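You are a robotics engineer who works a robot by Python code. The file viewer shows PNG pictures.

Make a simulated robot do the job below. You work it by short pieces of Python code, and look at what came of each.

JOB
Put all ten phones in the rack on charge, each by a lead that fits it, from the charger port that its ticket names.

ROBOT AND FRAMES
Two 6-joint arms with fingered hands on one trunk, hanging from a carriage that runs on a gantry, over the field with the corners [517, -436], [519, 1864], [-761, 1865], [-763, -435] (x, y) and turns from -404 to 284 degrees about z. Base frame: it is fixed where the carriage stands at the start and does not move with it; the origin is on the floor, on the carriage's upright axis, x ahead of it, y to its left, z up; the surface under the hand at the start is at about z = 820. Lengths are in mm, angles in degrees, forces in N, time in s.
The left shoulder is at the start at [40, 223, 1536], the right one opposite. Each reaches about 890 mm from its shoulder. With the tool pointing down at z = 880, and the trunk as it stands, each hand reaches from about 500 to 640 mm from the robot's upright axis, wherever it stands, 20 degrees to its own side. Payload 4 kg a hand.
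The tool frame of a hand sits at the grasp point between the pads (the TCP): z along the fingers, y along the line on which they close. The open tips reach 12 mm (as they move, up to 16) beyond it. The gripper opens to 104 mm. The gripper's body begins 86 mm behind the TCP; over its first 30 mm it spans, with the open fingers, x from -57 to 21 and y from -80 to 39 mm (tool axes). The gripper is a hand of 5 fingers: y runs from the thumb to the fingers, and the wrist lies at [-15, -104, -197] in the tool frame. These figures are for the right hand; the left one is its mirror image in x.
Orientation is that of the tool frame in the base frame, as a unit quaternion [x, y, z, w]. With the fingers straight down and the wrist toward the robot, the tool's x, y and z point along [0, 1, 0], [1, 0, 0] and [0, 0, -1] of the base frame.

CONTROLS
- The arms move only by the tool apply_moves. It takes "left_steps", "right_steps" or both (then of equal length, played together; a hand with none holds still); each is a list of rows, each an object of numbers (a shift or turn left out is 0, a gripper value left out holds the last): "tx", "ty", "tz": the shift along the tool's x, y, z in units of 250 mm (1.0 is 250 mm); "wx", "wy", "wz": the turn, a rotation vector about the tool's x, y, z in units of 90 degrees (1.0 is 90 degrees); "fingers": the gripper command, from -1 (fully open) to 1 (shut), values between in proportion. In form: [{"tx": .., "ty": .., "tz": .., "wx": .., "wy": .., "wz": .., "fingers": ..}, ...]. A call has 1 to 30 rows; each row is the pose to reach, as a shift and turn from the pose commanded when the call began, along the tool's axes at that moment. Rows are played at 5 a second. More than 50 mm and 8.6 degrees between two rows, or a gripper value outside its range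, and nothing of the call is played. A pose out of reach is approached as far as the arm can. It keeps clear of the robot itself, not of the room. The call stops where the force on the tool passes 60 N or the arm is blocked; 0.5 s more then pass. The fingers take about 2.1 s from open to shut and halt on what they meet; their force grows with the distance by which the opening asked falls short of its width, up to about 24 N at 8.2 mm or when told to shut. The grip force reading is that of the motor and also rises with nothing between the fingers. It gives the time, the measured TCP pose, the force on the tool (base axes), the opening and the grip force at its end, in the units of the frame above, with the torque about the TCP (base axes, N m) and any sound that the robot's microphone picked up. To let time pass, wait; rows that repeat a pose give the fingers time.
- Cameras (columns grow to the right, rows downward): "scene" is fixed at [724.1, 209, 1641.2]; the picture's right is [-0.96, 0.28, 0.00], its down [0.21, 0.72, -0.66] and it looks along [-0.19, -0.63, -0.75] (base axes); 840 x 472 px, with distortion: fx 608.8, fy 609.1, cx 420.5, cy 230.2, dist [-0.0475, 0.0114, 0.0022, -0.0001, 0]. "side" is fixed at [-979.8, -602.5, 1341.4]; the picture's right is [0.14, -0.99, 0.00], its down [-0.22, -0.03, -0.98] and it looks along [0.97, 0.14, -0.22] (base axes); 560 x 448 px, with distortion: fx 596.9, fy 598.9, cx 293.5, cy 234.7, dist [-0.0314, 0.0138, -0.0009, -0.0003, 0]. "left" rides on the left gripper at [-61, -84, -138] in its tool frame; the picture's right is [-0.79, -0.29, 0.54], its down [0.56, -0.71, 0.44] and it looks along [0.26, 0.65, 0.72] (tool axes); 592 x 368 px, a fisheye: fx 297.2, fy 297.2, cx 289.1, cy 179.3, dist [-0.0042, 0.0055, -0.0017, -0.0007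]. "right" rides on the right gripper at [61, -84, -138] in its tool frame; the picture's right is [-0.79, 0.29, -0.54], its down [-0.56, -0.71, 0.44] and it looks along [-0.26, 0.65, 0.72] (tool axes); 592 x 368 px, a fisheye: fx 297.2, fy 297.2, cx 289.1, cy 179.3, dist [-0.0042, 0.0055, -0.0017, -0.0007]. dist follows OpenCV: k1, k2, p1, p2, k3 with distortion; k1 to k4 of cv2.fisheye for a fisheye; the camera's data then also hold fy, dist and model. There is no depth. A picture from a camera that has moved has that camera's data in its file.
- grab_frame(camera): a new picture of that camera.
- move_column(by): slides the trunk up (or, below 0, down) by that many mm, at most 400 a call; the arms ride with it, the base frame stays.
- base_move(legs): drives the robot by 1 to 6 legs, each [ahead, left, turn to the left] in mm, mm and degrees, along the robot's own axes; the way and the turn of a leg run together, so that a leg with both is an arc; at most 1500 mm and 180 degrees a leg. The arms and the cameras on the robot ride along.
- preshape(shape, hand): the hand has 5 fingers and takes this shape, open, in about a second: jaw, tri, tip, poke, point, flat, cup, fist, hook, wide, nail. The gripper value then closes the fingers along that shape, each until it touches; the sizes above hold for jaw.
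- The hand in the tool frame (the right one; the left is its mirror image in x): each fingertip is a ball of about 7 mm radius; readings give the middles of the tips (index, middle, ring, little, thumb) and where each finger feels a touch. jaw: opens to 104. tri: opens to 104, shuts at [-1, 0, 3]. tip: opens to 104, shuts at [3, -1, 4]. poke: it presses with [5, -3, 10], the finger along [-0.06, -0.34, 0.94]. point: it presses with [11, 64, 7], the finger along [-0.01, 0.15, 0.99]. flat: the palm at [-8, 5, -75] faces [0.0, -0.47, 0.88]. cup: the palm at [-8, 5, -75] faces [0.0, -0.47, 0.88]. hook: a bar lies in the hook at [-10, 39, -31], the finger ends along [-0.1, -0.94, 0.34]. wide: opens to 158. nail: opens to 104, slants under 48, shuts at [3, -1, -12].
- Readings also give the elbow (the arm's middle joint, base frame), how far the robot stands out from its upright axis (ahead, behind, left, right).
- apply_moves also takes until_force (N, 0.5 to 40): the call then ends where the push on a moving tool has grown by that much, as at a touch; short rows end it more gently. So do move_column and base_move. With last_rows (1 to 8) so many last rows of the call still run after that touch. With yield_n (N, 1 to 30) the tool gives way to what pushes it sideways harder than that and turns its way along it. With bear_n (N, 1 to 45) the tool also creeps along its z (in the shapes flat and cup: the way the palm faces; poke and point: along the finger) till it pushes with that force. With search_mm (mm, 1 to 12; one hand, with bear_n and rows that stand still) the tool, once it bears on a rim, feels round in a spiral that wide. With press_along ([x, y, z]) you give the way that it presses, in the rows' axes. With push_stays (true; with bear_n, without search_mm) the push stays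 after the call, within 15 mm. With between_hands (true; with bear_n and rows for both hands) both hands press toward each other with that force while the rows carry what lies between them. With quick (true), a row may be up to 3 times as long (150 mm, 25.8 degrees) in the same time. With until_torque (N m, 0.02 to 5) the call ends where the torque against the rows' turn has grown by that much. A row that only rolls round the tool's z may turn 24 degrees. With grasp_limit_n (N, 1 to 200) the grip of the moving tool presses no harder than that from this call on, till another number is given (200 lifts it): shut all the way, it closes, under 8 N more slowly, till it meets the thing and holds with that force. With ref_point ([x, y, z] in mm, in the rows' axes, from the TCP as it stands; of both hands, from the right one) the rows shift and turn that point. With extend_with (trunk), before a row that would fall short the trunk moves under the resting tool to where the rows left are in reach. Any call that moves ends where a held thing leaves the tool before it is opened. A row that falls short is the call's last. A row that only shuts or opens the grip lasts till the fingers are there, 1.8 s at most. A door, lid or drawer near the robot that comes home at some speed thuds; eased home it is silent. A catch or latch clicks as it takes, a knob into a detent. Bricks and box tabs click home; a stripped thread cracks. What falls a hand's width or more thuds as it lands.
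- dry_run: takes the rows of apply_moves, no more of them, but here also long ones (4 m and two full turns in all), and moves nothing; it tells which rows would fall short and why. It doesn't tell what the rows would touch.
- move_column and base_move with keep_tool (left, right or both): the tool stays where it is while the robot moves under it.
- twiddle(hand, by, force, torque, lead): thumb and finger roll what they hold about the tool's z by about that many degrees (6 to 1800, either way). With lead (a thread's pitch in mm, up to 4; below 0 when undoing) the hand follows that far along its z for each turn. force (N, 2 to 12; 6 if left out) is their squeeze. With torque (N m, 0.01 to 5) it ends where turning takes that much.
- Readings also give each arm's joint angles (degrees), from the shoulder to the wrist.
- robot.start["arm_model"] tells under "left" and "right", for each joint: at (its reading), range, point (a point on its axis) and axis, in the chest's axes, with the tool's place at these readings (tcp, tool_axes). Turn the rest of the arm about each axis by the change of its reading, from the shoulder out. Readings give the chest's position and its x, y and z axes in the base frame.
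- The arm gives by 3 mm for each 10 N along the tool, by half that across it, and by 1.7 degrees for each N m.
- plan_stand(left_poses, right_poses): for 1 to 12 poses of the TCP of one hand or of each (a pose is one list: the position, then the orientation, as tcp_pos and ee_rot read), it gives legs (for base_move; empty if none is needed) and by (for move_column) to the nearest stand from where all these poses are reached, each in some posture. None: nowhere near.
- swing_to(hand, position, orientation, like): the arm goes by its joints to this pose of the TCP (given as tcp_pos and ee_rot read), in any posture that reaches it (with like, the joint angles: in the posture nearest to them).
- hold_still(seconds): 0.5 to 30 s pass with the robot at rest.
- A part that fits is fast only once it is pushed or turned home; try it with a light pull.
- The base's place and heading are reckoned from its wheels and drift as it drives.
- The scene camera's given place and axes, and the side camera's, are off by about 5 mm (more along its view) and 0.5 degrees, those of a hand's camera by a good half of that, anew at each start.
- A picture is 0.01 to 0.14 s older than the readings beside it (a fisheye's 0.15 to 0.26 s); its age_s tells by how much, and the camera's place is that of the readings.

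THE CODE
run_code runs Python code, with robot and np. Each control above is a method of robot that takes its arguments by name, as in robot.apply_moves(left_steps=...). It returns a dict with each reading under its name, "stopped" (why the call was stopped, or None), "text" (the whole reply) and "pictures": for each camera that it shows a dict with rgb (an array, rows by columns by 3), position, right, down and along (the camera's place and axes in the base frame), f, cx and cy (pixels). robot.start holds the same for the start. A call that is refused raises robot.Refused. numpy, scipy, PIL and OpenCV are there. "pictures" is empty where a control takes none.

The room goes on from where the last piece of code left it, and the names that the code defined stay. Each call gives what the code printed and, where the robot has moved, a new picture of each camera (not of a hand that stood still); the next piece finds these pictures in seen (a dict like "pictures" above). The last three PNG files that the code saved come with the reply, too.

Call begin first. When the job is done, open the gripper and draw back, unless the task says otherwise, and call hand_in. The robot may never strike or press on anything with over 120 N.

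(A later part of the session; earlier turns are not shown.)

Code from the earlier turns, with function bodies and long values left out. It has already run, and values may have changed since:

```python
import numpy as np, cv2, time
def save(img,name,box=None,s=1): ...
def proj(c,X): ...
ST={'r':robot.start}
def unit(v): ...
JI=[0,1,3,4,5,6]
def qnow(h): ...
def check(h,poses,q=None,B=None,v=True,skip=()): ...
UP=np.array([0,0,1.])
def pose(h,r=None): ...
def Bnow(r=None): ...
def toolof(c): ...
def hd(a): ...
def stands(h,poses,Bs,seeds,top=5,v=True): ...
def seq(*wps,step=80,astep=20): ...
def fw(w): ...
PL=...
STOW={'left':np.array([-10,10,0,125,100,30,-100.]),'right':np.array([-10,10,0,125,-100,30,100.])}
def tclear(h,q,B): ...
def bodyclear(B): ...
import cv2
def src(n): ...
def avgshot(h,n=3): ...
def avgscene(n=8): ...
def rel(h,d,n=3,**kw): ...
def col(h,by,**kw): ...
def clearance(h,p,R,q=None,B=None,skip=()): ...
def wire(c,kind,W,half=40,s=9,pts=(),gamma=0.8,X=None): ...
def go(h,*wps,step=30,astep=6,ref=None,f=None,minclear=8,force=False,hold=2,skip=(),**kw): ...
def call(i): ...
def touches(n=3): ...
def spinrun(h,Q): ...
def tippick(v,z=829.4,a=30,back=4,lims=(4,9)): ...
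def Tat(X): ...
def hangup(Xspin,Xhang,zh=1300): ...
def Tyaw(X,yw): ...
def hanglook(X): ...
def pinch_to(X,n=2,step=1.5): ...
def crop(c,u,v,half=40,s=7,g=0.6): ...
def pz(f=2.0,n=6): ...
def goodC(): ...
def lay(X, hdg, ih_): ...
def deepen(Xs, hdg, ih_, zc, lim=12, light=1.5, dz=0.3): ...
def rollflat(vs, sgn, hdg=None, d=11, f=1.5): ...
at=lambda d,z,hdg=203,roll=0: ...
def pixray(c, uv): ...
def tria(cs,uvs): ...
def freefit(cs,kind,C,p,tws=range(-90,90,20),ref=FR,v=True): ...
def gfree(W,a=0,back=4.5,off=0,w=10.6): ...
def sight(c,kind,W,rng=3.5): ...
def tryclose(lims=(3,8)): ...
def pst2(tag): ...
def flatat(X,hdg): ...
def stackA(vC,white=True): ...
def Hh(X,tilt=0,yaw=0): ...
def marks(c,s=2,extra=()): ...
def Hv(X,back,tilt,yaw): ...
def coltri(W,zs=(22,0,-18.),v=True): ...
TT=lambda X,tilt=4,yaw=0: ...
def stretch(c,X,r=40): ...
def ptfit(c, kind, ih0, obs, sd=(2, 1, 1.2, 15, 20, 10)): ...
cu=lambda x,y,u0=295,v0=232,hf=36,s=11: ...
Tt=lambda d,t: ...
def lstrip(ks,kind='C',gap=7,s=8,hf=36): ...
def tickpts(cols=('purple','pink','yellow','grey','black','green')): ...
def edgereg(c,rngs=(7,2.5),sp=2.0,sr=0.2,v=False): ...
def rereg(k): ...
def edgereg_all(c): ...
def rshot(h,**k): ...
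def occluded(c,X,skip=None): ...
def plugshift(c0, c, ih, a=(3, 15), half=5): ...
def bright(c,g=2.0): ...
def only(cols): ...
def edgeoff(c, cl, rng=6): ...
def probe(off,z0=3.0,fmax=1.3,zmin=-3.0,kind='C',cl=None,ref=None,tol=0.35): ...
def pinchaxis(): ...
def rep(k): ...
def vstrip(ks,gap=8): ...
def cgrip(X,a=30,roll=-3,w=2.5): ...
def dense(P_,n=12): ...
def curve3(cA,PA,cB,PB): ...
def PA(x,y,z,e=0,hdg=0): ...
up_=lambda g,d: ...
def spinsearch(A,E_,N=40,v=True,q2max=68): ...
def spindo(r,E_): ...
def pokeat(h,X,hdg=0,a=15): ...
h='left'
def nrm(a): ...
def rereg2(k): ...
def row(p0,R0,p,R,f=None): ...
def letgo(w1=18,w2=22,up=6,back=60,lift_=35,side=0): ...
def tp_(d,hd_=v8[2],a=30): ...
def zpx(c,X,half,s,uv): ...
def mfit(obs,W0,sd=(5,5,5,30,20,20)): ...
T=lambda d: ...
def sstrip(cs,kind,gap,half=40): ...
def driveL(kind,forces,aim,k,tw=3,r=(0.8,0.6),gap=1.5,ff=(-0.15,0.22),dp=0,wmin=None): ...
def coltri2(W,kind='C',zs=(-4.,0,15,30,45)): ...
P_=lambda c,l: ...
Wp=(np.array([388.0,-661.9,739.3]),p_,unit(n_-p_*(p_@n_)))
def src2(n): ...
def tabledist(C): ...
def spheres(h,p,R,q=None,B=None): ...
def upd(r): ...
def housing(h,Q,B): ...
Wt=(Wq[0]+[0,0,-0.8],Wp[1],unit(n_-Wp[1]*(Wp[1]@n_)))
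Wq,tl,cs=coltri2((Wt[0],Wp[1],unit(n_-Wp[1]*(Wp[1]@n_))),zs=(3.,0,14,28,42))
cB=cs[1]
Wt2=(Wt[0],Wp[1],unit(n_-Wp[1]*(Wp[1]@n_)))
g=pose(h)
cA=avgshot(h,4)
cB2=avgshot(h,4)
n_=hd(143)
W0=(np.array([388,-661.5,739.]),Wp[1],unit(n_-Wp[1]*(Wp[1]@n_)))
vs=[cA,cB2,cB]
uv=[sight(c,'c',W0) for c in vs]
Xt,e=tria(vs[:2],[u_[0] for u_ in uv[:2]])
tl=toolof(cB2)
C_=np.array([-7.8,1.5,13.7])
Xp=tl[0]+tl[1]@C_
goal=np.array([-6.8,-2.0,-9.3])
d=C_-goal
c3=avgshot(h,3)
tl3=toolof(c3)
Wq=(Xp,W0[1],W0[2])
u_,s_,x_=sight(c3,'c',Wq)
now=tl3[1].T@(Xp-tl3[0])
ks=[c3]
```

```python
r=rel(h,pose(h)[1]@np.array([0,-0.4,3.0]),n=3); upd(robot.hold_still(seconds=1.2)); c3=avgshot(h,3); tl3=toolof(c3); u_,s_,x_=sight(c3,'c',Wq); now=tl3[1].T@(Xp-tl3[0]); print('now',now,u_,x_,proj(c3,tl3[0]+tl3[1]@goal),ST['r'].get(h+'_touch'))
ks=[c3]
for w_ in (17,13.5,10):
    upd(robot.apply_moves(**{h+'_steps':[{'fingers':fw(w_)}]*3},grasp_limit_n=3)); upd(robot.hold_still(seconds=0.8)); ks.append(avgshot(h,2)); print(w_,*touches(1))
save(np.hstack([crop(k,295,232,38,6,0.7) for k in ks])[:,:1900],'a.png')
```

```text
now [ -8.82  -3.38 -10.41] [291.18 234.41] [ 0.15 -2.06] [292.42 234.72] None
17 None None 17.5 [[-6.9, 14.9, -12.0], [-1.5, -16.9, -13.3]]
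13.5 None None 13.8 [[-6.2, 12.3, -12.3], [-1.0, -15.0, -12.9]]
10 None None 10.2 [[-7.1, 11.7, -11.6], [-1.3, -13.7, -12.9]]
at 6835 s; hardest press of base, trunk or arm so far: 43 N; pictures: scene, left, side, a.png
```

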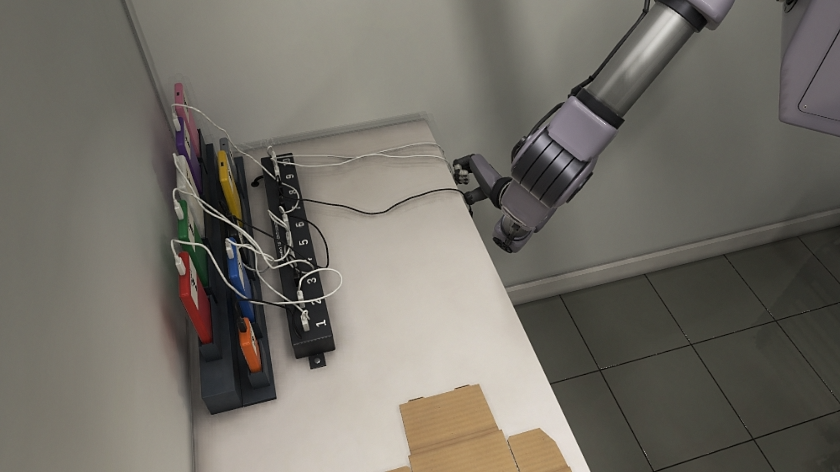

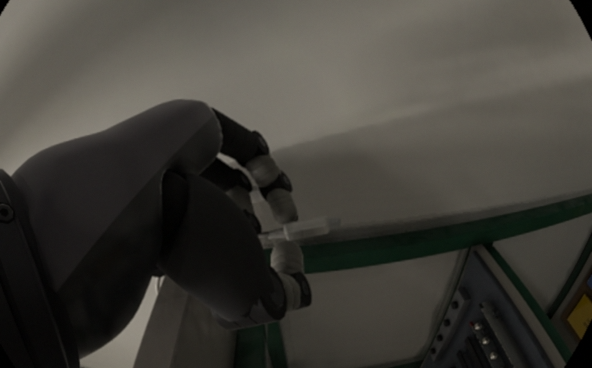

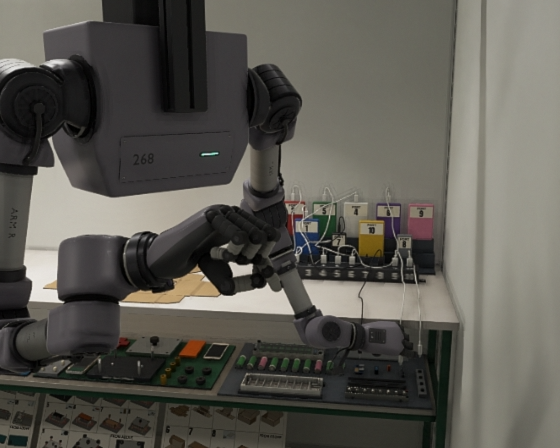

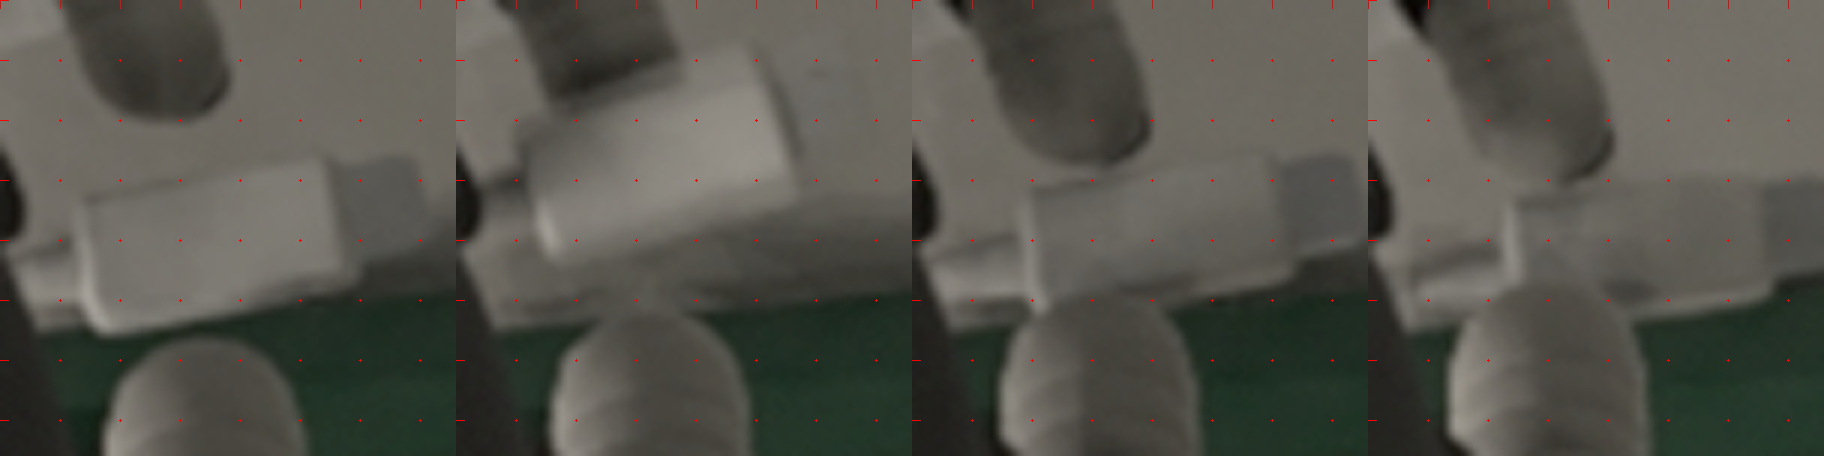

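```python
upd(robot.apply_moves(**{h+'_steps':[{'fingers':fw(w_)} for w_ in (14,18,24,24)]})); ks=[]
for t_ in (2,2,1.5): upd(robot.hold_still(seconds=t_)); ks.append(avgshot(h,1))
s1=avgscene(); print(ST['r'].get(h+'_touch'))
save(np.hstack([crop(k,295,232,45,6,0.7) for k in ks])[:,:1900],'a.png'); save(cv2.resize(s1['rgb'][120:240,250:520],None,fx=6,fy=6,interpolation=cv2.INTER_CUBIC),'b.png')
```

```text
None
at 6847 s; hardest press of base, trunk or arm so far: 43 N; pictures: scene, left, side, a.png, b.png
```

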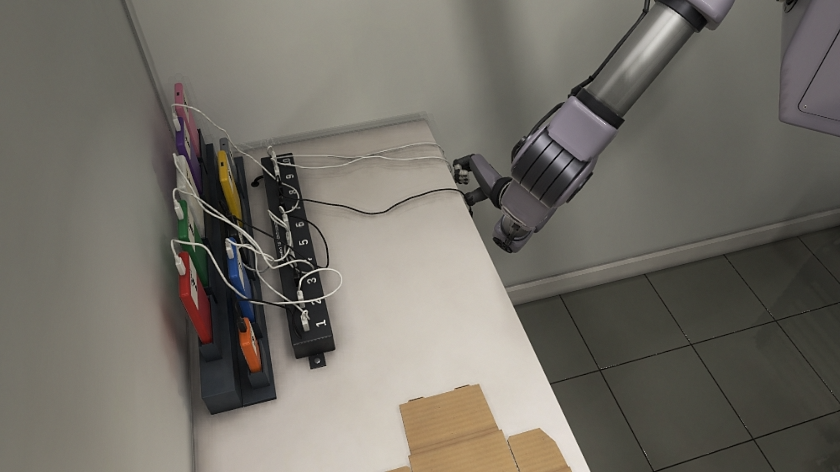

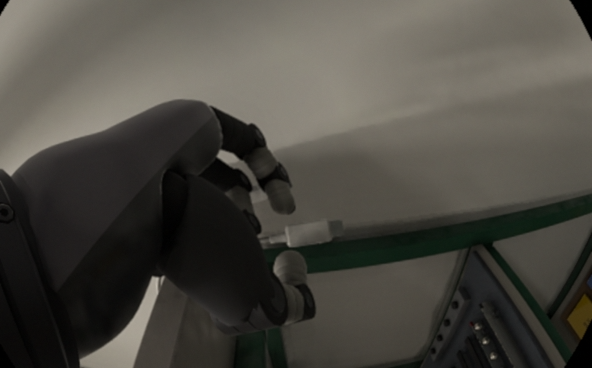

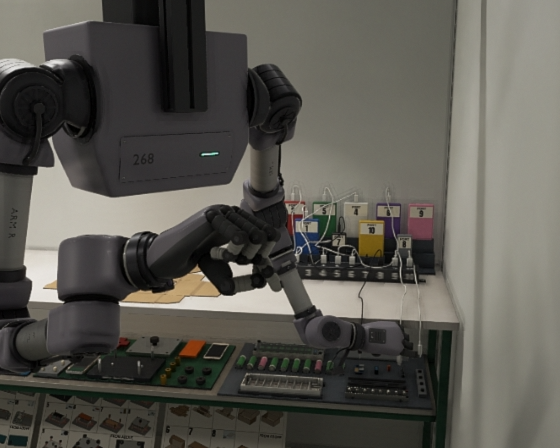

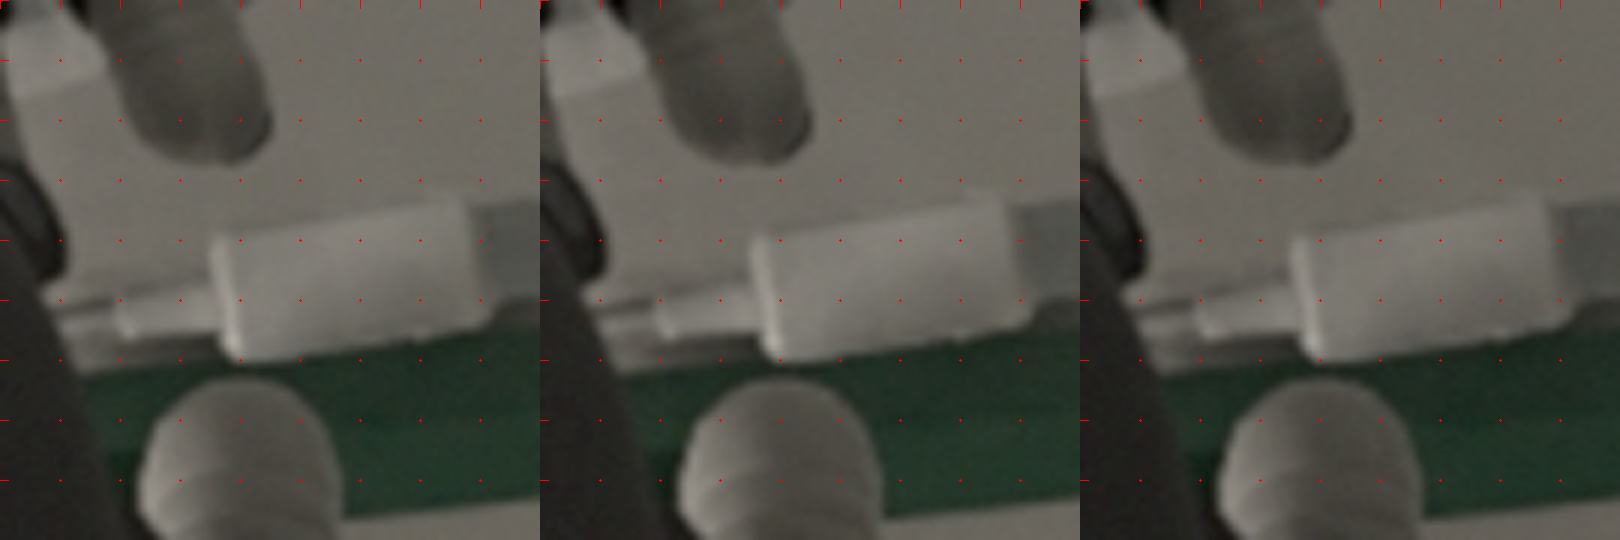

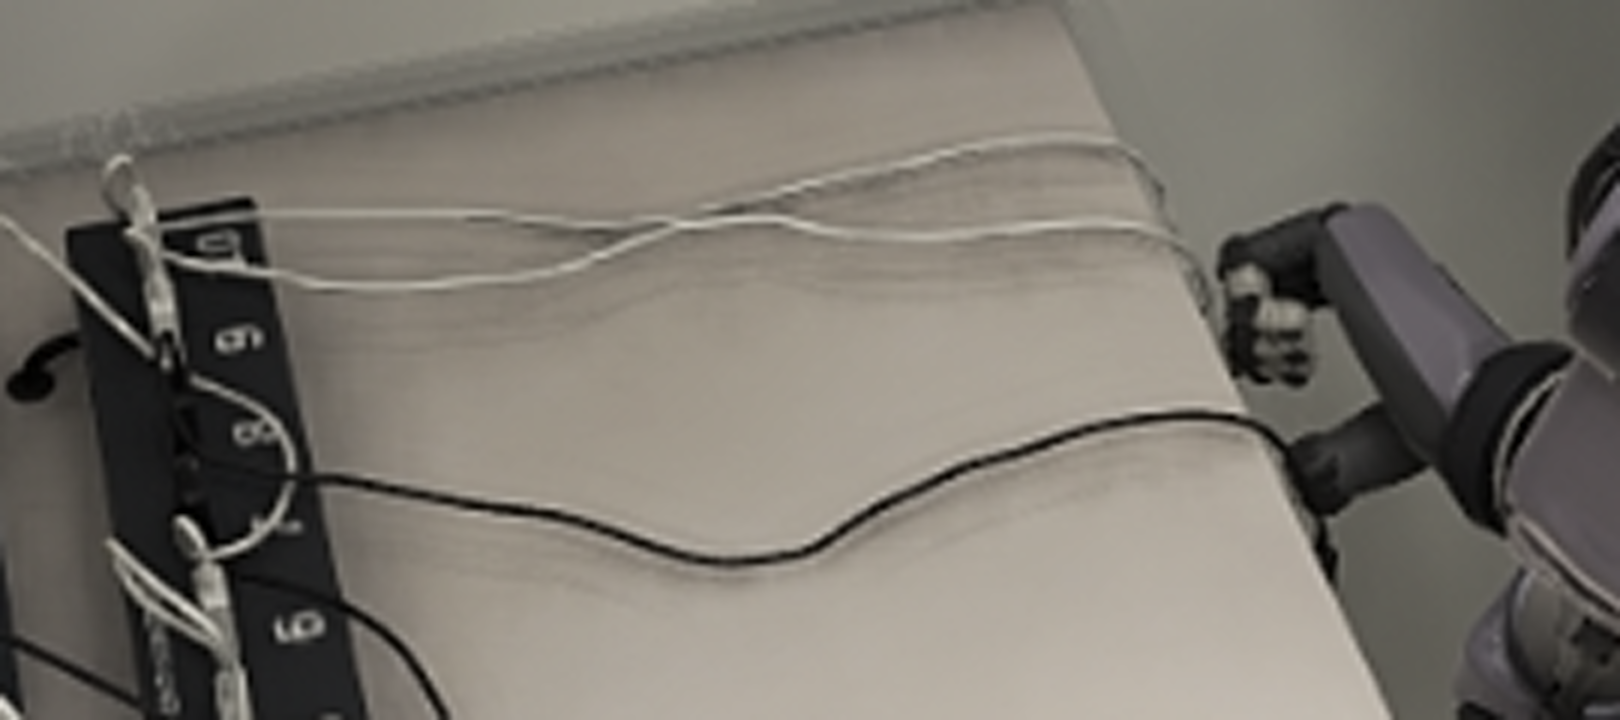

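```python
Xn=Xp+[0,0,-9.4]
ext=np.array([[x,y,z,t] for x in (-250,-200,-150,-100,-50,0) for y in range(-420,-10,50) for z in (1190,1240,1290,1340) for t in range(-150,-55,10)],float); ext=ext[[bodyclear(B)>50 and tclear('right',STOW['right'],B)>70 for B in ext]]; print(len(ext))
for az in (128,135):
    n_=hd(az); Wt=(Xn,-UP,n_)
    for a in (0,12,24,36):
        g=gfree(Wt,a); out=stands(h,[gfree(Wt,a,off=30),g],ext,[qnow(h)],v=False); res=[]
        if not out: print(az,a,'none'); continue
        C_,r_=housing(h,np.array([o[6] for o in out]),np.array([o[1] for o in out])); cl=(tabledist(C_)-r_).min(1); sc=np.minimum([o[0] for o in out],cl); j=np.argsort(-sc)[:2]
        print(az,a,clearance(h,*g)[:3],[(round(sc[i]),round(cl[i]),out[i][1].tolist(),np.round(out[i][6][JI]).astype(int).tolist()) for i in j])
```

```text
1656
128 0 (-7.0, 'table', 9) [(-11, -11, [-150.0, -320.0, 1240.0, -140.0], [-45, 21, 13, -111, -99, 139]), (-11, -11, [-250.0, -370.0, 1190.0, -120.0], [-51, 37, 26, -119, -94, 139])]
128 12 (-6.3, 'table', 9) [(-28, -28, [-250.0, -220.0, 1190.0, -140.0], [-49, 35, 5, -114, -83, 161]), (-29, -29, [-200.0, -120.0, 1190.0, -150.0], [-49, 34, 5, -108, -76, 160])]
128 24 (-10.6, 'table', 3) [(35, 45, [-200.0, -220.0, 1190.0, -60.0], [24, 12, 41, -65, 39, 1]), (34, 48, [-150.0, -120.0, 1190.0, -70.0], [26, 11, 40, -57, 29, -4])]
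128 36 (-18.6, 'table', 3) [(27, 27, [-100.0, -170.0, 1290.0, -70.0], [20, 9, 36, -60, 29, 0]), (25, 34, [-50.0, -120.0, 1290.0, -70.0], [26, 2, 29, -57, 25, -8])]
135 0 (-1.0, 'table', 9) [(5, 5, [-250.0, -220.0, 1190.0, -120.0], [-43, 46, 35, -113, -75, 129]), (5, 5, [-150.0, -70.0, 1240.0, -130.0], [-20, 41, 14, -122, -70, 130])]
135 12 (-0.1, 'table', 9) [(-5, -5, [-250.0, -420.0, 1190.0, -140.0], [-57, 18, 8, -108, -95, 159]), (-9, -9, [-250.0, -120.0, 1190.0, -140.0], [-47, 42, 13, -108, -68, 154])]
135 24 (-0.1, 'table', 9) [(33, 67, [-200.0, -220.0, 1190.0, -60.0], [21, 10, 46, -63, 30, 1]), (31, 70, [-200.0, -170.0, 1190.0, -70.0], [20, 16, 47, -51, 24, -3])]
135 36 (-0.9, 'table', 9) [(36, 36, [-200.0, -220.0, 1240.0, -70.0], [15, 20, 47, -64, 26, 17]), (32, 51, [-150.0, -220.0, 1290.0, -70.0], [14, 13, 44, -54, 25, 1])]
at 6847 s; hardest press of base, trunk or arm so far: 43 N; pictures: none, as the robot has not moved
```

```python
n_=hd(130); Wq=(Xn,W0[1],unit(n_-W0[1]*(W0[1]@n_)))
r=rel(h,np.array([0,0,-9.2]),n=4); upd(robot.hold_still(seconds=1.2)); c3=avgshot(h,3); tl3=toolof(c3); u_,s_,x_=sight(c3,'c',Wq); now=tl3[1].T@(Xn-tl3[0]); print('now',now,u_,x_,proj(c3,tl3[0]+tl3[1]@goal),ST['r'].get(h+'_touch'),check(h,[pose(h)],v=False)['clear'])
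save(wire(c3,'c',Wq,40,9,gamma=0.7),'a.png')
```

```text
now [ -6.5  -2.7 -11.8] [287.87 233.3 ] [ 0.82 -0.91] [292.42 234.72] None (9.9, 'table', 10, 0)
at 6850 s; hardest press of base, trunk or arm so far: 43 N; pictures: scene, left, side, a.png
```

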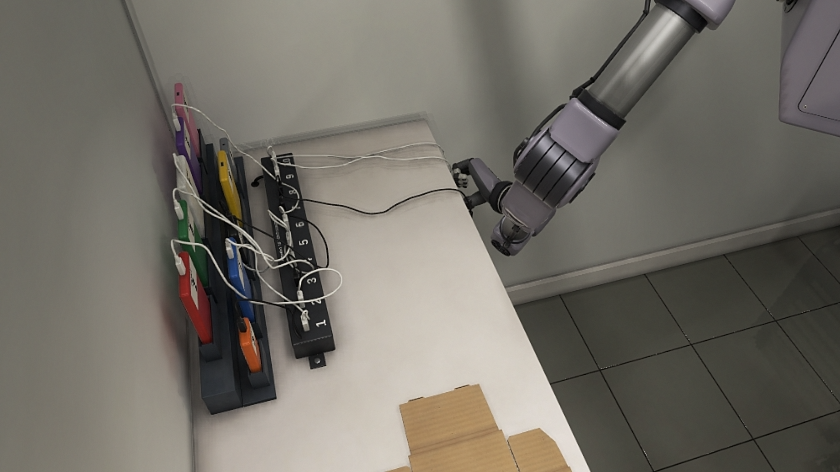

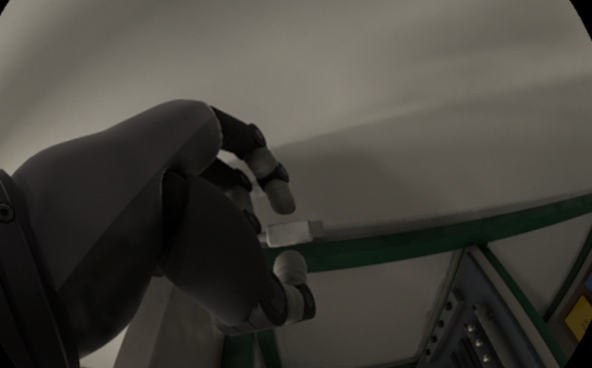

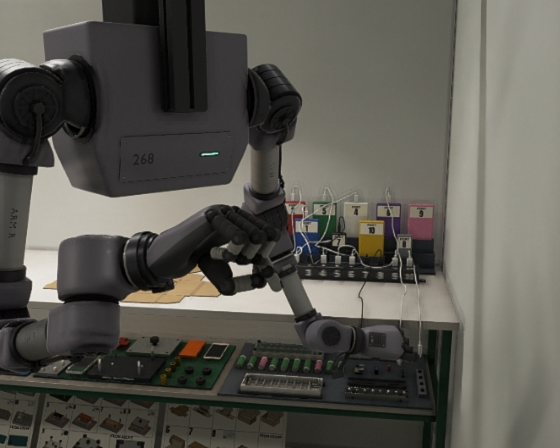

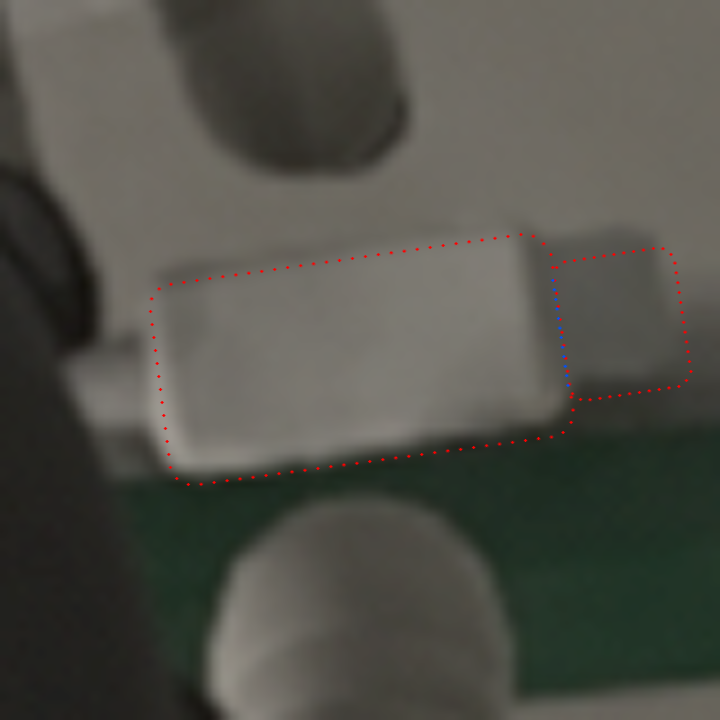

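```python
col(h,2.0); upd(robot.hold_still(seconds=1.0)); c3=avgshot(h,2)
c4,t=tryclose(lims=(3,7))
save(np.hstack([crop(k,295,232,40,9,0.7) for k in (c3,c4)]),'a.png')
```

```text
[-5.6  2.6 -8.6] [-4.3 -9.1 -4.6] 6.8 [[-7.3, 7.7, -11.7], [-0.1, -13.7, -12.6]]
at 6858 s; hardest press of base, trunk or arm so far: 43 N; pictures: scene, left, side, a.png
```

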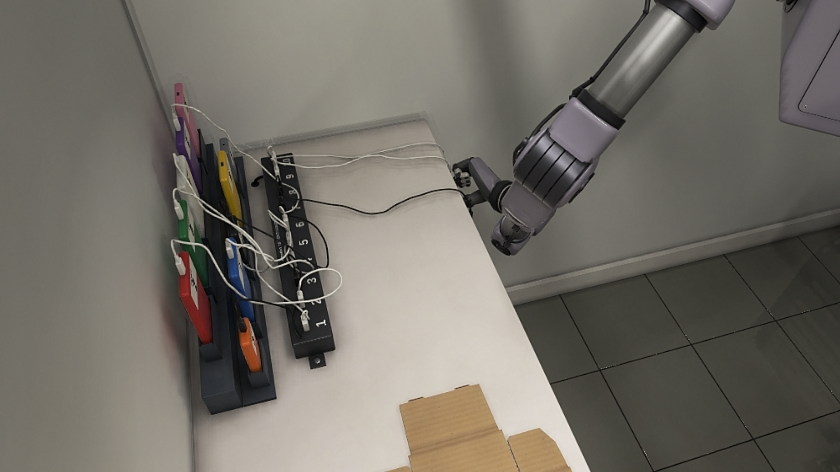

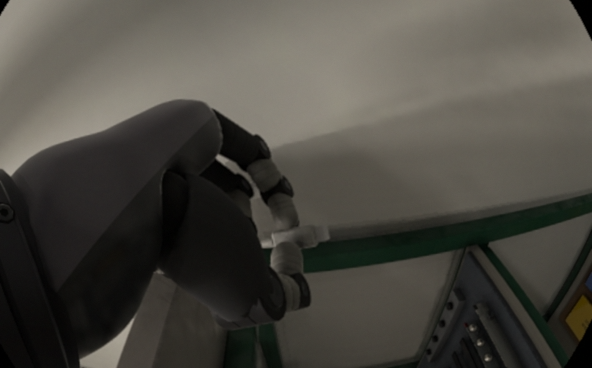

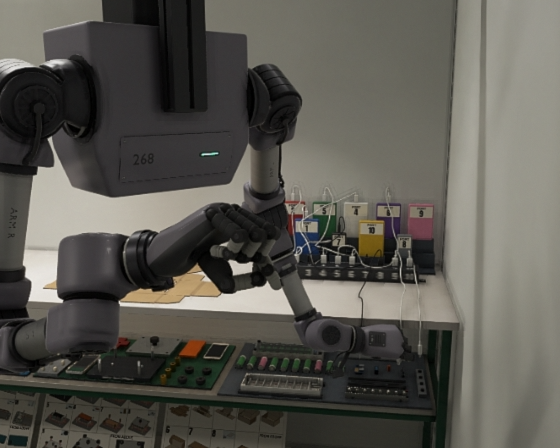

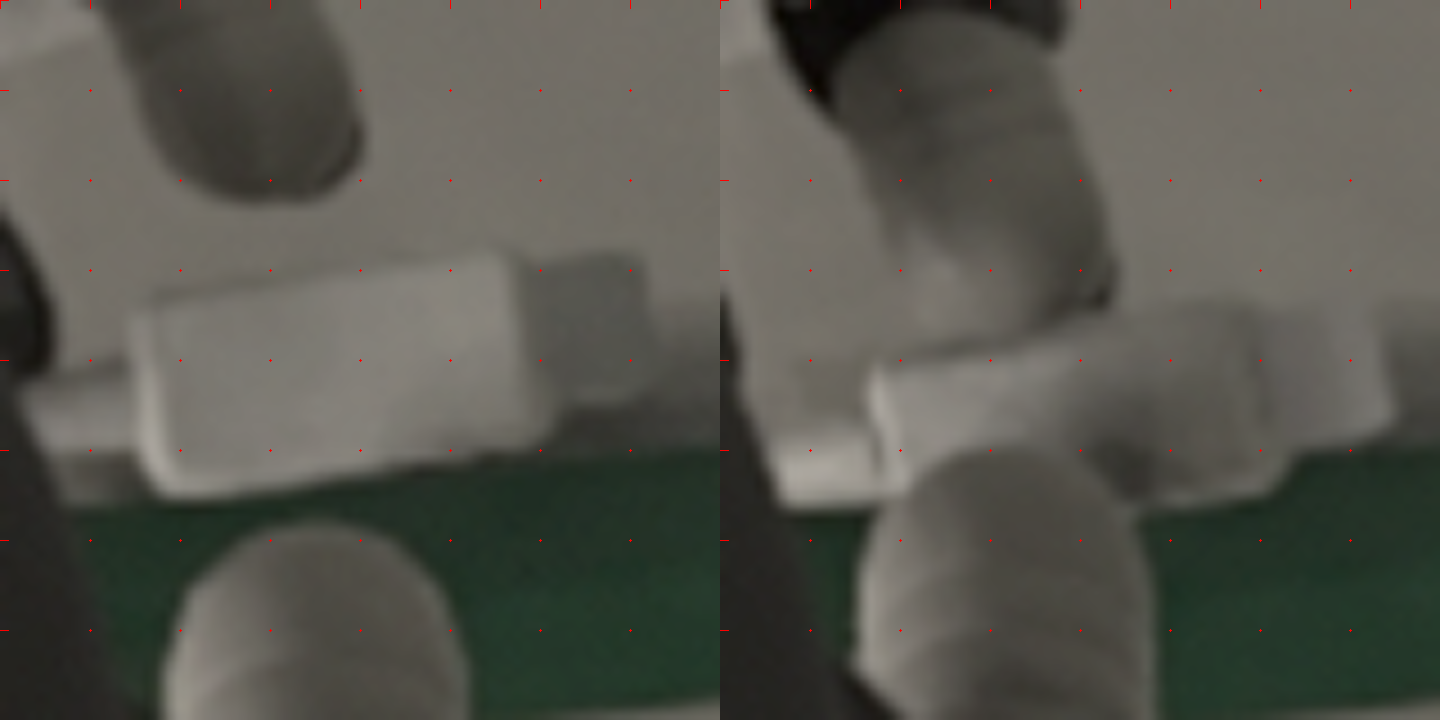

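```python
for n in ['go','rel','lift','bear','plugtool','tipof','tilted','toworld','freefit','mfit','zpx','land2','probe','cgrip','gfree','letgo','driveL','wiggle','squeeze','tryclose','shot','wire','seq','reseat','pst','pst2','tinfo']:
    try: print(src(n))
    except Exception as e: print(n,'ERR',e)
```

```text
x=np.array([0,0,0,t,0,0.]); st=np.array([1,1,1,8,4,4.])
        for sig in (1.2,0.6):
            s_=minimize(f,x,args=(sig,),method='Nelder-Mead',options=dict(initial_simplex=np.vstack([x,x+np.diag(st)]),xatol=0.05,fatol=1e-5,maxfev=250)); x=s_.x; st=st*0.5
        out.append((s_.fun,x))
    out.sort(key=lambda t:t[0])
    if v: print([(round(-float(a),3),np.round(x,1).tolist()) for a,x in out[:4]])
    return pertp(W0,out[0][1],W0[0])

#673 def mfit(obs,W0,sd=(5,5,5,30,20,20)):
    def res(x):
        C,p,n=pertp(W0,x,W0[0]); s_=np.cross(n,p); return np.concatenate([(proj(c,C+a*p+b*s_+d*n)-uv)/0.5 for c,(a,b,d),uv in obs]+[x/np.array(sd)])
    s=least_squares(res,np.zeros(6),loss='soft_l1'); print(np.round(s.x,1),np.round(s.fun[:-6]*0.5,1)); return pertp(W0,s.x,W0[0])

#673 def zpx(c,X,half,s,uv):
    q=np.round(proj(c,np.array(X,float))).astype(int); return q-half+(np.array(uv,float)+0.5)/s-0.5

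#196 def land2(h,kind,ih,sock,nw=FR,off=(0,0,0),pw=-UP,z0=2.8,fmax=2.3,zmin=-3.2,tol=0.3):
    c,e,es=align3(h,kind,ih,sock+np.array(off,float)+[0,0,z0],nw,pw,tol); F0=meanF(h); z=e[2]+z0; log=[]; tot=0
    for i in range(7):
        by=-(z+0.2) if i==0 else -0.9; col(h,by); tot+=by; c=rshot(h,wait=0.7); e=tipof(toolof(c),ih,kind)-sock; Fm=meanF(h)-F0; z=e[2]; log.append((np.round(e,1).tolist(),np.round(Fm,1).tolist()))
        if Fm[2]>fmax or z<zmin: break
    d=z+(Fm[2]-2.5)/1.4; print(' land',np.round(off,1)[:2],len(es),log,'d',round(d,1)); return c,e,d,tot

#555 def probe(off,z0=3.0,fmax=1.3,zmin=-3.0,kind='C',cl=None,ref=None,tol=0.35):
    c,e,es=align3(h,kind,ih,sock+np.array([off[0],off[1],z0]),nw,pw,tol); cr=avgshot(h,2); upd(robot.hold_still(seconds=1.0)); F0=meanF(h); z=e[2]+z0; log=[]; tot=0
    for i in range(9):
        by=-(z-1.2) if i==0 and z>1.9 else -0.7; col(h,by); tot+=by; c=rshot(h,wait=1.0); e=tipof(toolof(c),ih,kind)-sock; Fm=meanF(h)-F0; z=e[2]; log.append((round(float(z),1),round(float(Fm[2]),1)))
        if Fm[2]>fmax or z<zmin: break
    c=avgshot(h,3); ps_=plugshift(cr,c,ih)[0] if kind=='C' else None; print('probe',np.round(off[:2],1),'at',np.round(e,1),log,'d',round(z+0.7*Fm[2],2),'F',np.round(Fm[:2],1),'plug',ps_,'phone',edgeoff(c,cl) if cl else ''); return c,z+0.7*Fm[2],tot

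#565 def cgrip(X,a=30,roll=-3,w=2.5):
    g=gpose2(h,X,-UP,FR,a,w); Q=rv([roll*(1 if h=='left' else -1),0,0]); return X+Q@(g[0]-X),Q@g[1]

#468 def gfree(W,a=0,back=4.5,off=0,w=10.6): 
    g=gpose2(h,W[0]-back*W[1],W[1],W[2],a,w); return g[0]-off*g[1][:,2],g[1]

#668 def letgo(w1=18,w2=22,up=6,back=60,lift_=35,side=0):
    turnbear(h,(0,0.3),(0,0,0),0.9 if False else 1.0,n=10); upd(robot.apply_moves(**{h+'_steps':[{'fingers':fw(w1)}]*4})); EST[h]=None; tinfo(h)
    t=np.array(ST['r'][h+'_fingertips'])
    if t[0,1]-t[4,1]<w1+10: raise RuntimeError('did not open')
    p,R=pose(h); r=go(h,(p+[0,0,up],R),step=1.5,minclear=-14); upd(robot.apply_moves(**{h+'_steps':[{'fingers':fw(w2)}]*4})); EST[h]=None; tinfo(h)
    p,R=pose(h); r=go(h,(p+[-24,0,6],R),step=4,minclear=-14,until_force=4)
    if r['stopped']: raise RuntimeError('caught on the way back')
    go(h,(p+[-back,side,lift_],R),step=8,minclear=-14)

#692 def driveL(kind,forces,aim,k,tw=3,r=(0.8,0.6),gap=1.5,ff=(-0.15,0.22),dp=0,wmin=None):
    cs=[]; n0=len(HEARD); wmin=wmin or {'A':4,'C':1.0,'O':0.5}[kind]
    for f_ in forces:
        d=np.clip((np.array(aim)-k['m'][:2])*0.8,-2,2)+np.array(ff)*(f_-k['Fm'][2]); rl=np.clip(1.2*np.sign(k['Fm'][1])*max(abs(k['Fm'][1])-0.6,0),-2.5,2.5)
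        wiggle(h,f_,tw,r,d,(rl,dp,0),n=14,cyc=2); k=pst(str(f_)); cs.append(k)
        if len(HEARD)>n0: break
        if ST['r'][h+'_grip_width']<wmin or k['Fm'][2]<f_-4: print(' slipping?'); break
    sstrip(cs,kind,gap); return len(HEARD)>n0 and 'snap' in HEARD[-1][1],k

#341 def wiggle(h,f,tw=5,r=(1.0,0.8),d=(0,0),w=(0,0,0),n=20,cyc=2):
    # bear down while twisting about the plug and circling a little; ends at the shift d and turn w
    p,R=pose(h); t_=np.array(ST['r'][h+'_fingertips']); o=(t_[0]+t_[4])/2+R.T@np.array([3.,0,0]); rows=[]
    for k in range(1,n+4):
        s_=min(1,k/n); a=2*np.pi*cyc*s_; env=min(1,4*s_,4*(1-s_)); s2=min(1,3*s_)
        t=R.T@np.array([d[0]*s2+env*r[0]*np.cos(a*1.5),d[1]*s2+env*r[1]*np.sin(a*1.5),0.])/250; w_=R.T@(np.array(w,float)*s2+[0,0,tw*np.sin(a)])/90
        rows.append(dict(tx=float(t[0]),ty=float(t[1]),tz=float(t[2]),wx=float(w_[0]),wy=float(w_[1]),wz=float(w_[2])))
    r=upd(robot.apply_moves(**{h+'_steps':rows},bear_n=f,press_along=dn(h),ref_point=[float(x) for x in o])); EST[h]=None; return r

#309 def squeeze(h,lims,f=3):
    for lim in lims:
        upd(robot.apply_moves(**{h+'_steps':[{'fingers':1.0}]*6},grasp_limit_n=lim,bear_n=f,press_along=dn(h))); EST[h]=None

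#476 def tryclose(lims=(3,8)):
    for l_ in lims: upd(robot.apply_moves(**{h+'_steps':[{'fingers':1.0}]*6},grasp_limit_n=l_)); EST[h]=None
    c4=avgshot(h); t=touches(); print(*t); return c4,t

#19 def shot(h,wait=0.8,reg=True,wide=False,v=False,setest=True):
    if wait: upd(robot.hold_still(seconds=wait))
    c=dict(robot.grab_frame(camera=h)['pictures'][h])
    if h not in ('left','right'): return corr(c,DL[h]) if h in DL else c
    c['hand']=h; c['raw']=(c['position'].copy(),camR(c)); c['tp'],c['tR']=rawpose(h)
    c=corr(c,DL[h]); c['cal']=(c['position'].copy(),camR(c)); c=setcam(c,DR['R']@c['position']+DR['t'],DR['R']@camR(c)); c['n']=0
    if reg:
        c,n=register(c,wide,v); c['n']=n
        if n>=5 and setest: EST[h]=toolof(c)
    return c

#270 def wire(c,kind,W,half=40,s=9,pts=(),gamma=0.8,X=None):
    X=W[0] if X is None else X; im=zoom(c,X,half,s,[(kind,*W)],pts,gamma=gamma); u,v=np.round(proj(c,X)).astype(int)
    for q in inner(c,kind,*W)[0]: cv2.circle(im,tuple(np.round(((q-[u-half,v-half]+.5)*s-.5)*16).astype(int).tolist()),14,(0,80,255),-1,cv2.LINE_AA,4)
    return im

#19 def seq(*wps,step=80,astep=20):
    out=[wps[0]]
    for a_,b_ in zip(wps[:-1],wps[1:]): out+=interp(a_[0],a_[1],b_[0],b_[1],step,astep)
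    return out

#139 def reseat(h,poses,keep=12,v=True,need=10):
    q0=qnow(h); ps=[pose(h)]+list(poses); cur=stands(h,ps[1:],Bnow()[None],[q0],v=False)
    if cur and cur[0][0]>=keep and Bnow()[0]<208 and np.abs(cur[0][5]-q0).max()<45: print('stay',round(cur[0][0])); return
    out=[o for o in stands(h,ps,GRID[h],[q0],v=False) if o[0]>=need]; B0=Bnow(); out.sort(key=lambda o:-(min(o[0],28)-np.linalg.norm(o[1][:3]-B0[:3])/80-abs(o[1][3]-B0[3])/10))
    for o in out[:60]:
        res=[(track(h,o[1],tf),tf) for tf in ((False,) if B0[0]>206 else (True,False))]; (m,q),tf=max(res,key=lambda r:r[0][0])
        if m>=min(8,marginb(h,q0[None])[0]-1) and np.abs(q-o[5]).max()<5:
            print('reseat',round(o[0]),o[1],'way',round(m),np.round(o[5][JI]).astype(int),np.round(o[6][JI]).astype(int))
            goto_base(o[1][0],o[1][1],o[1][3],o[1][2],tf,keep_tool=h); return
    raise RuntimeError('no stand to slide to (%d)'%len(out))

#340 def pst(tag=''):
    upd(robot.hold_still(seconds=0.7)); Fm=meanF(h); c=rshot(h,wait=0); t=np.array(c['tips'])-sock; m=t.mean(0); d=(t[0]-t[1])*(1 if h=='right' else -1)
    yw,rl=np.degrees(np.arctan2(d[0],d[1])),np.degrees(np.arctan2(d[2],d[1])); pit=np.degrees(np.arcsin(-pose(h)[1][2,2]))
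    print(tag,'pinch',np.round(m,1),'F',np.round(Fm,1),'yaw %.1f roll %.1f pitch %.0f'%(yw,rl,pit),'w',ST['r'][h+'_grip_width'],'n',c['n']); c.update(m=m,Fm=Fm,yw=yw,rl=rl,pit=pit); return c

#487 def pst2(tag):
    k=pst(tag); p_,R_=mpose(h); t_=np.array(ST['r'][h+'_fingertips']); m=p_+R_@((t_[0]+t_[4])/2)-sock; print('    kin',np.round(m,1),[o[0] for o in observe(k,2,0.8)]); return k

#25 def tinfo(h,r=None):
    r=r or ST['r']; t=r[h+'_fingertips']
    snd=[l for l in r['text'].split('\n') if any(w in l for w in ('sound','heard','click','thud','sank','felt','search','first touch'))]
    print(h[0],'w',r[h+'_grip_width'],'g',r[h+'_grip_force'],'F',r.get(h+'_mean force',r[h+'_contact_force']),'I',t[0],'T',t[4],'touch',r.get(h+'_touch'),snd,r['stopped'] or '')
at 6858 s; hardest press of base, trunk or arm so far: 43 N; pictures: none, as the robot has not moved
```

```python
for n in ['go','rel','bear','plugtool','tipof','tilted','toworld','gpose2','align3','turnbear','Hv','col','avgshot','rshot','sstrip','zoom','only','edgereg']:
    try: print(src(n))
    except Exception as e: print(n,'ERR',e)
```

```text
#295 def go(h,*wps,step=30,astep=6,ref=None,f=None,minclear=8,force=False,hold=2,skip=(),**kw):
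    ps=path(h,*wps,step=step,astep=astep,ref=ref); o=check(h,ps,v=False,skip=skip)
    c0=clearance(h,*pose(h),qnow(h),Bnow(),skip)[0]
    if not force and (o['bad'] or o['clear'][0]<min(minclear,c0-0.5) or o['jump']>45): raise RuntimeError('path refused %s'%o)
    ps=ps+[ps[-1]]*hold
    r=play(h,ps,f,**kw); p,R=mpose(h)
    e=np.linalg.norm(p-ps[-1][0]); ea=np.linalg.norm(logR(R.T@ps[-1][1])); short=[l for l in r['text'].split('\n') if 'out of reach' in l]
    if short or (not r['stopped'] and (e>15 or ea>4)): EST[h]=None; raise RuntimeError('fell short by %.1f %.1f %s'%(e,ea,short))
    return r

#195 def rel(h,d,n=3,**kw):
    R=pose(h)[1]; t=R.T@np.array(d,float)/250
    rows=[dict(tx=float(t[0]*s),ty=float(t[1]*s),tz=float(t[2]*s)) for s in list(np.linspace(0,1,n+1)[1:])+[1,1]]
    r=upd(robot.apply_moves(**{h+'_steps':rows},**kw)); EST[h]=None; return r

#106 def bear(h,f,rows=6,**kw):
    r=upd(robot.apply_moves(**{h+'_steps':[{}]*rows},bear_n=f,press_along=dn(h),**kw)); EST[h]=None; return r

#39 def plugtool(h,ih,tip,kind,pw=-UP,nw=FR):
    # tool pose that puts the held plug's tip end at tip, axis pw, face nw
    C,p,n=ih; M=np.stack([p,np.cross(n,p),n],1); pw=unit(pw); nw=unit(nw-pw*(pw@nw)); W_=np.stack([pw,np.cross(nw,pw),nw],1); R=W_@M.T
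    return np.array(tip,float)-R@(C+p*(PL[kind]['L']/2+PL[kind]['l'])),R

#39 def tipof(tool,ih,kind): C,p,n=toworld(tool,ih); return C+p*(PL[kind]['L']/2+PL[kind]['l'])

#271 def tilted(tilt,yaw=0,roll=0,nw=FR):
    R=rv([0,0,yaw])@rv(np.cross(nw,UP)*tilt)@rv(-nw*roll); return R@(-UP),R@nw

#35 def toworld(tool,ih): p,R=tool; return p+R@ih[0],R@ih[1],R@ih[2]

#143 def gpose2(h,C,p,n,a=0,w=10.6,k=1.0):
    # as gpose, but (k=1) the tool's own z, not the line of the tips, sets the roll
    p=unit(p); n=unit(np.array(n,float)-p*(p@np.array(n,float)))
    z=p*np.sin(np.radians(a))-n*np.cos(np.radians(a)); y=np.cross(p,n) if h=='right' else np.cross(n,p)
    I,T=tips(h,w); d=I-T; d[2]*=(1-k); yy=unit(d); zz=unit(np.array([0,0,1.])-yy*yy[2]); G=np.stack([np.cross(yy,zz),yy,zz],1); R=frameYZ(y,z)@G.T
    return np.array(C,float)-R@((I+T)/2),R

#196 def align3(h,kind,ih,tip,nw=FR,pw=-UP,tol=0.3,n=14):
    # the joints move in steps: retry about the mean until one landing is good
    c=rshot(h); go(h,plugtool(h,ih,tip,kind,pw,nw),step=4,minclear=-14); es=[]; bias=[]; cmd=np.zeros(3)
    for i in range(n):
        c=rshot(h,wait=0.7); e=tipof(toolof(c),ih,kind)-tip; es.append(round(float(np.linalg.norm(e[:2])),1))
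        if np.linalg.norm(e[:2])<tol*(1+i/14): break
        bias.append(e-cmd); new=-np.mean(bias[-4:],0)+np.array([0,0,rng_.uniform(-0.3,0.9)]); rel(h,new-cmd,n=1); cmd=new
    return c,e,es

#233 def turnbear(h,d,w,f,n=8,piv=None,**kw):
    # shift by d and turn by w (base axes, degrees) about the pinch, while bearing down with f
    p,R=pose(h); t_=np.array(ST['r'][h+'_fingertips']); o=(t_[0]+t_[4])/2 if piv is None else R.T@(piv-p); rows=[]
    for k in range(n):
        s_=min(1,(k+1)/(n/2)); t=R.T@np.array([d[0],d[1],0.])*s_/250; w_=R.T@np.array(w,float)*s_/90
        rows.append(dict(tx=float(t[0]),ty=float(t[1]),tz=float(t[2]),wx=float(w_[0]),wy=float(w_[1]),wz=float(w_[2])))
    r=upd(robot.apply_moves(**{h+'_steps':rows},bear_n=f,press_along=dn(h),ref_point=[float(x) for x in o],**kw)); EST[h]=None; return r

#519 def Hv(X,back,tilt,yaw): p_,R_=Hh(X,tilt,yaw); return p_+back*tilted(tilt,yaw)[1],R_

#196 def col(h,by,**kw):
    r=upd(robot.move_column(by=float(by),**kw)); EST[h]=None; return r

#117 def avgshot(h,n=3):
    ims=[rshot(h)]+[shot(h,wait=0,reg=False) for i in range(n-1)]; c=ims[0]; c['rgb']=np.mean([i['rgb'].astype(float) for i in ims],0).astype(np.uint8); return c

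#549 def rshot(h,**k):
    c=_rshot0(h,**k)
    if c['position'][2]>900 and c['position'][0]>640 and EDGE[0]:
        c2,n=edgereg(c,rngs=(5,2.5) if c['n']>=4 else (8,2.5))
        if n>=50: c=c2; c['ne']=n; c['n']=max(c['n'],5); EST[h]=toolof(c); c['tips']=tipsw(h,c)
    return c

#690 def sstrip(cs,kind,gap,half=40): save(np.hstack([wire(stretch(k,sock+[0,0,14]),kind,seated(kind,sock,gap)[1:],half,max(3,min(8,1700//(2*half*len(cs)))),[sock],0.9) for k in cs]),'a.png')

#29 def zoom(c,X,half=50,s=6,plugs=(),pts=(),balls=(),gain=1.0,gamma=1.0):
    u,v=np.round(proj(c,X)).astype(int); im=cv2.copyMakeBorder(c['rgb'],600,600,600,600,cv2.BORDER_CONSTANT)[v-half+600:v+half+600,u-half+600:u+half+600]
    if gamma!=1 or gain!=1: im=np.clip(255*gain*(im/255.)**gamma,0,255).astype(np.uint8)
    im=cv2.resize(im,None,fx=s,fy=s,interpolation=cv2.INTER_CUBIC); T2=lambda q:tuple(np.round(((q-[u-half,v-half]+.5)*s-.5)*16).astype(int).tolist()); T=lambda P_:T2(proj(c,P_))
    for pl in plugs:
        for q in outline(c,*pl)[0]: cv2.circle(im,T2(q),14,(255,0,0),-1,cv2.LINE_AA,4)
    for P_ in pts: cv2.circle(im,T(P_),36,(0,255,0),-1,cv2.LINE_AA,4)
    for P_ in balls: cv2.circle(im,T(P_),int(16*s*7*c['f']/np.linalg.norm(P_-c['position'])),(0,200,255),1,cv2.LINE_AA,4)
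    return im

#553 def only(cols): return tuple(a[np.isin(TPall[3],cols)] for a in TPall)

#548 def edgereg(c,rngs=(7,2.5),sp=2.0,sr=0.2,v=False):
    P_,T_,I_,K_=TP; c0=c; ims={j:cv2.GaussianBlur(np.log(c['rgb'][...,j].astype(np.float32)+8),(0,0),0.7) for j in range(3)}; lin={j:cv2.GaussianBlur(c['rgb'][...,j].astype(np.float32),(0,0),0.7) for j in range(3)}; x=np.zeros(6)
    vis=np.array([not occluded(c,X,k) and visible(c,X,FR) for X,k in zip(P_,K_)]); P_,T_,I_,K_=P_[vis],T_[vis],I_[vis],K_[vis]
    if len(P_)<20: return c0,0
    for rng in rngs:
        u=proj(c,P_); t=proj(c,P_+0.3*T_)-u; t/=np.linalg.norm(t,axis=1)[:,None]; n=np.stack([-t[:,1],t[:,0]],1); n*=np.sign(((proj(c,P_+0.3*I_)-u)*n).sum(1))[:,None]
        ss=np.arange(-rng-0.5,rng+0.51,0.25); U=[];keep=[]
        for i in range(len(u)):
            pts=u[i]+ss[:,None]*n[i]; j=CH[K_[i]]; f=lambda im:np.mean([map_coordinates(im,(pts+o*t[i])[:,::-1].T,order=1,mode='nearest') for o in (-1,0,1)],0)
            g=np.gradient(f(lin[j]))*4; gl=np.gradient(f(ims[j]))*4; m=g[2:-2].argmax()+2
            if gl[m]<0.07 or m in (2,len(ss)-3): continue
            w=np.clip(g[max(0,m-5):m+6]-0.5*g[m],0,None); U.append(u[i]+n[i]*(w@ss[max(0,m-5):m+6])/w.sum()); keep.append(i)
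        if len(keep)<20: return c0,0
        U=np.array(U); Pk=P_[keep]; nk=n[keep]
        fn=lambda x:np.concatenate([((proj(corr(c0,x),Pk)-U)*nk).sum(1)/0.5,x/np.array([sp]*3+[sr]*3)])
        s=least_squares(fn,x,loss='soft_l1' if rng>4 else 'cauchy',f_scale=1.0); x=s.x; c=corr(c0,x); e=s.fun[:-6]*0.5
    good=np.abs(e)<0.6
    if v: print('edge',good.sum(),len(e),{k:int(good[K_[keep]==k].sum()) for k in set(K_[keep])},'rms',round(float(np.sqrt(np.mean(e[good]**2))),2),'shift',np.round(toolof(c)[0]-toolof(c0)[0],1))
    return c,int(good.sum())
at 6858 s; hardest press of base, trunk or arm so far: 43 N; pictures: none, as the robot has not moved
```

```python
import inspect
N=len(CALLS) if 'CALLS' in globals() else None
print(N); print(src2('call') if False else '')
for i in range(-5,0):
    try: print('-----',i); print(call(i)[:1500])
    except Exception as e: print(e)
c=avgshot(h,3); save(cv2.resize(c['rgb'],None,fx=2.5,fy=2.5,interpolation=cv2.INTER_CUBIC),'a.png') if False else None
print(src('save'))
```

```text
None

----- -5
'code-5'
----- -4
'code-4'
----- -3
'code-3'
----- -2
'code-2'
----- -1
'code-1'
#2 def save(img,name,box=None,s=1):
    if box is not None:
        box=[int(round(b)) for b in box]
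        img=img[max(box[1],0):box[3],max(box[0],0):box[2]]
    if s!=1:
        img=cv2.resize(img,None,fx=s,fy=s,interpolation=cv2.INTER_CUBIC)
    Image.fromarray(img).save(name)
at 6859 s; hardest press of base, trunk or arm so far: 43 N; pictures: scene, side
```

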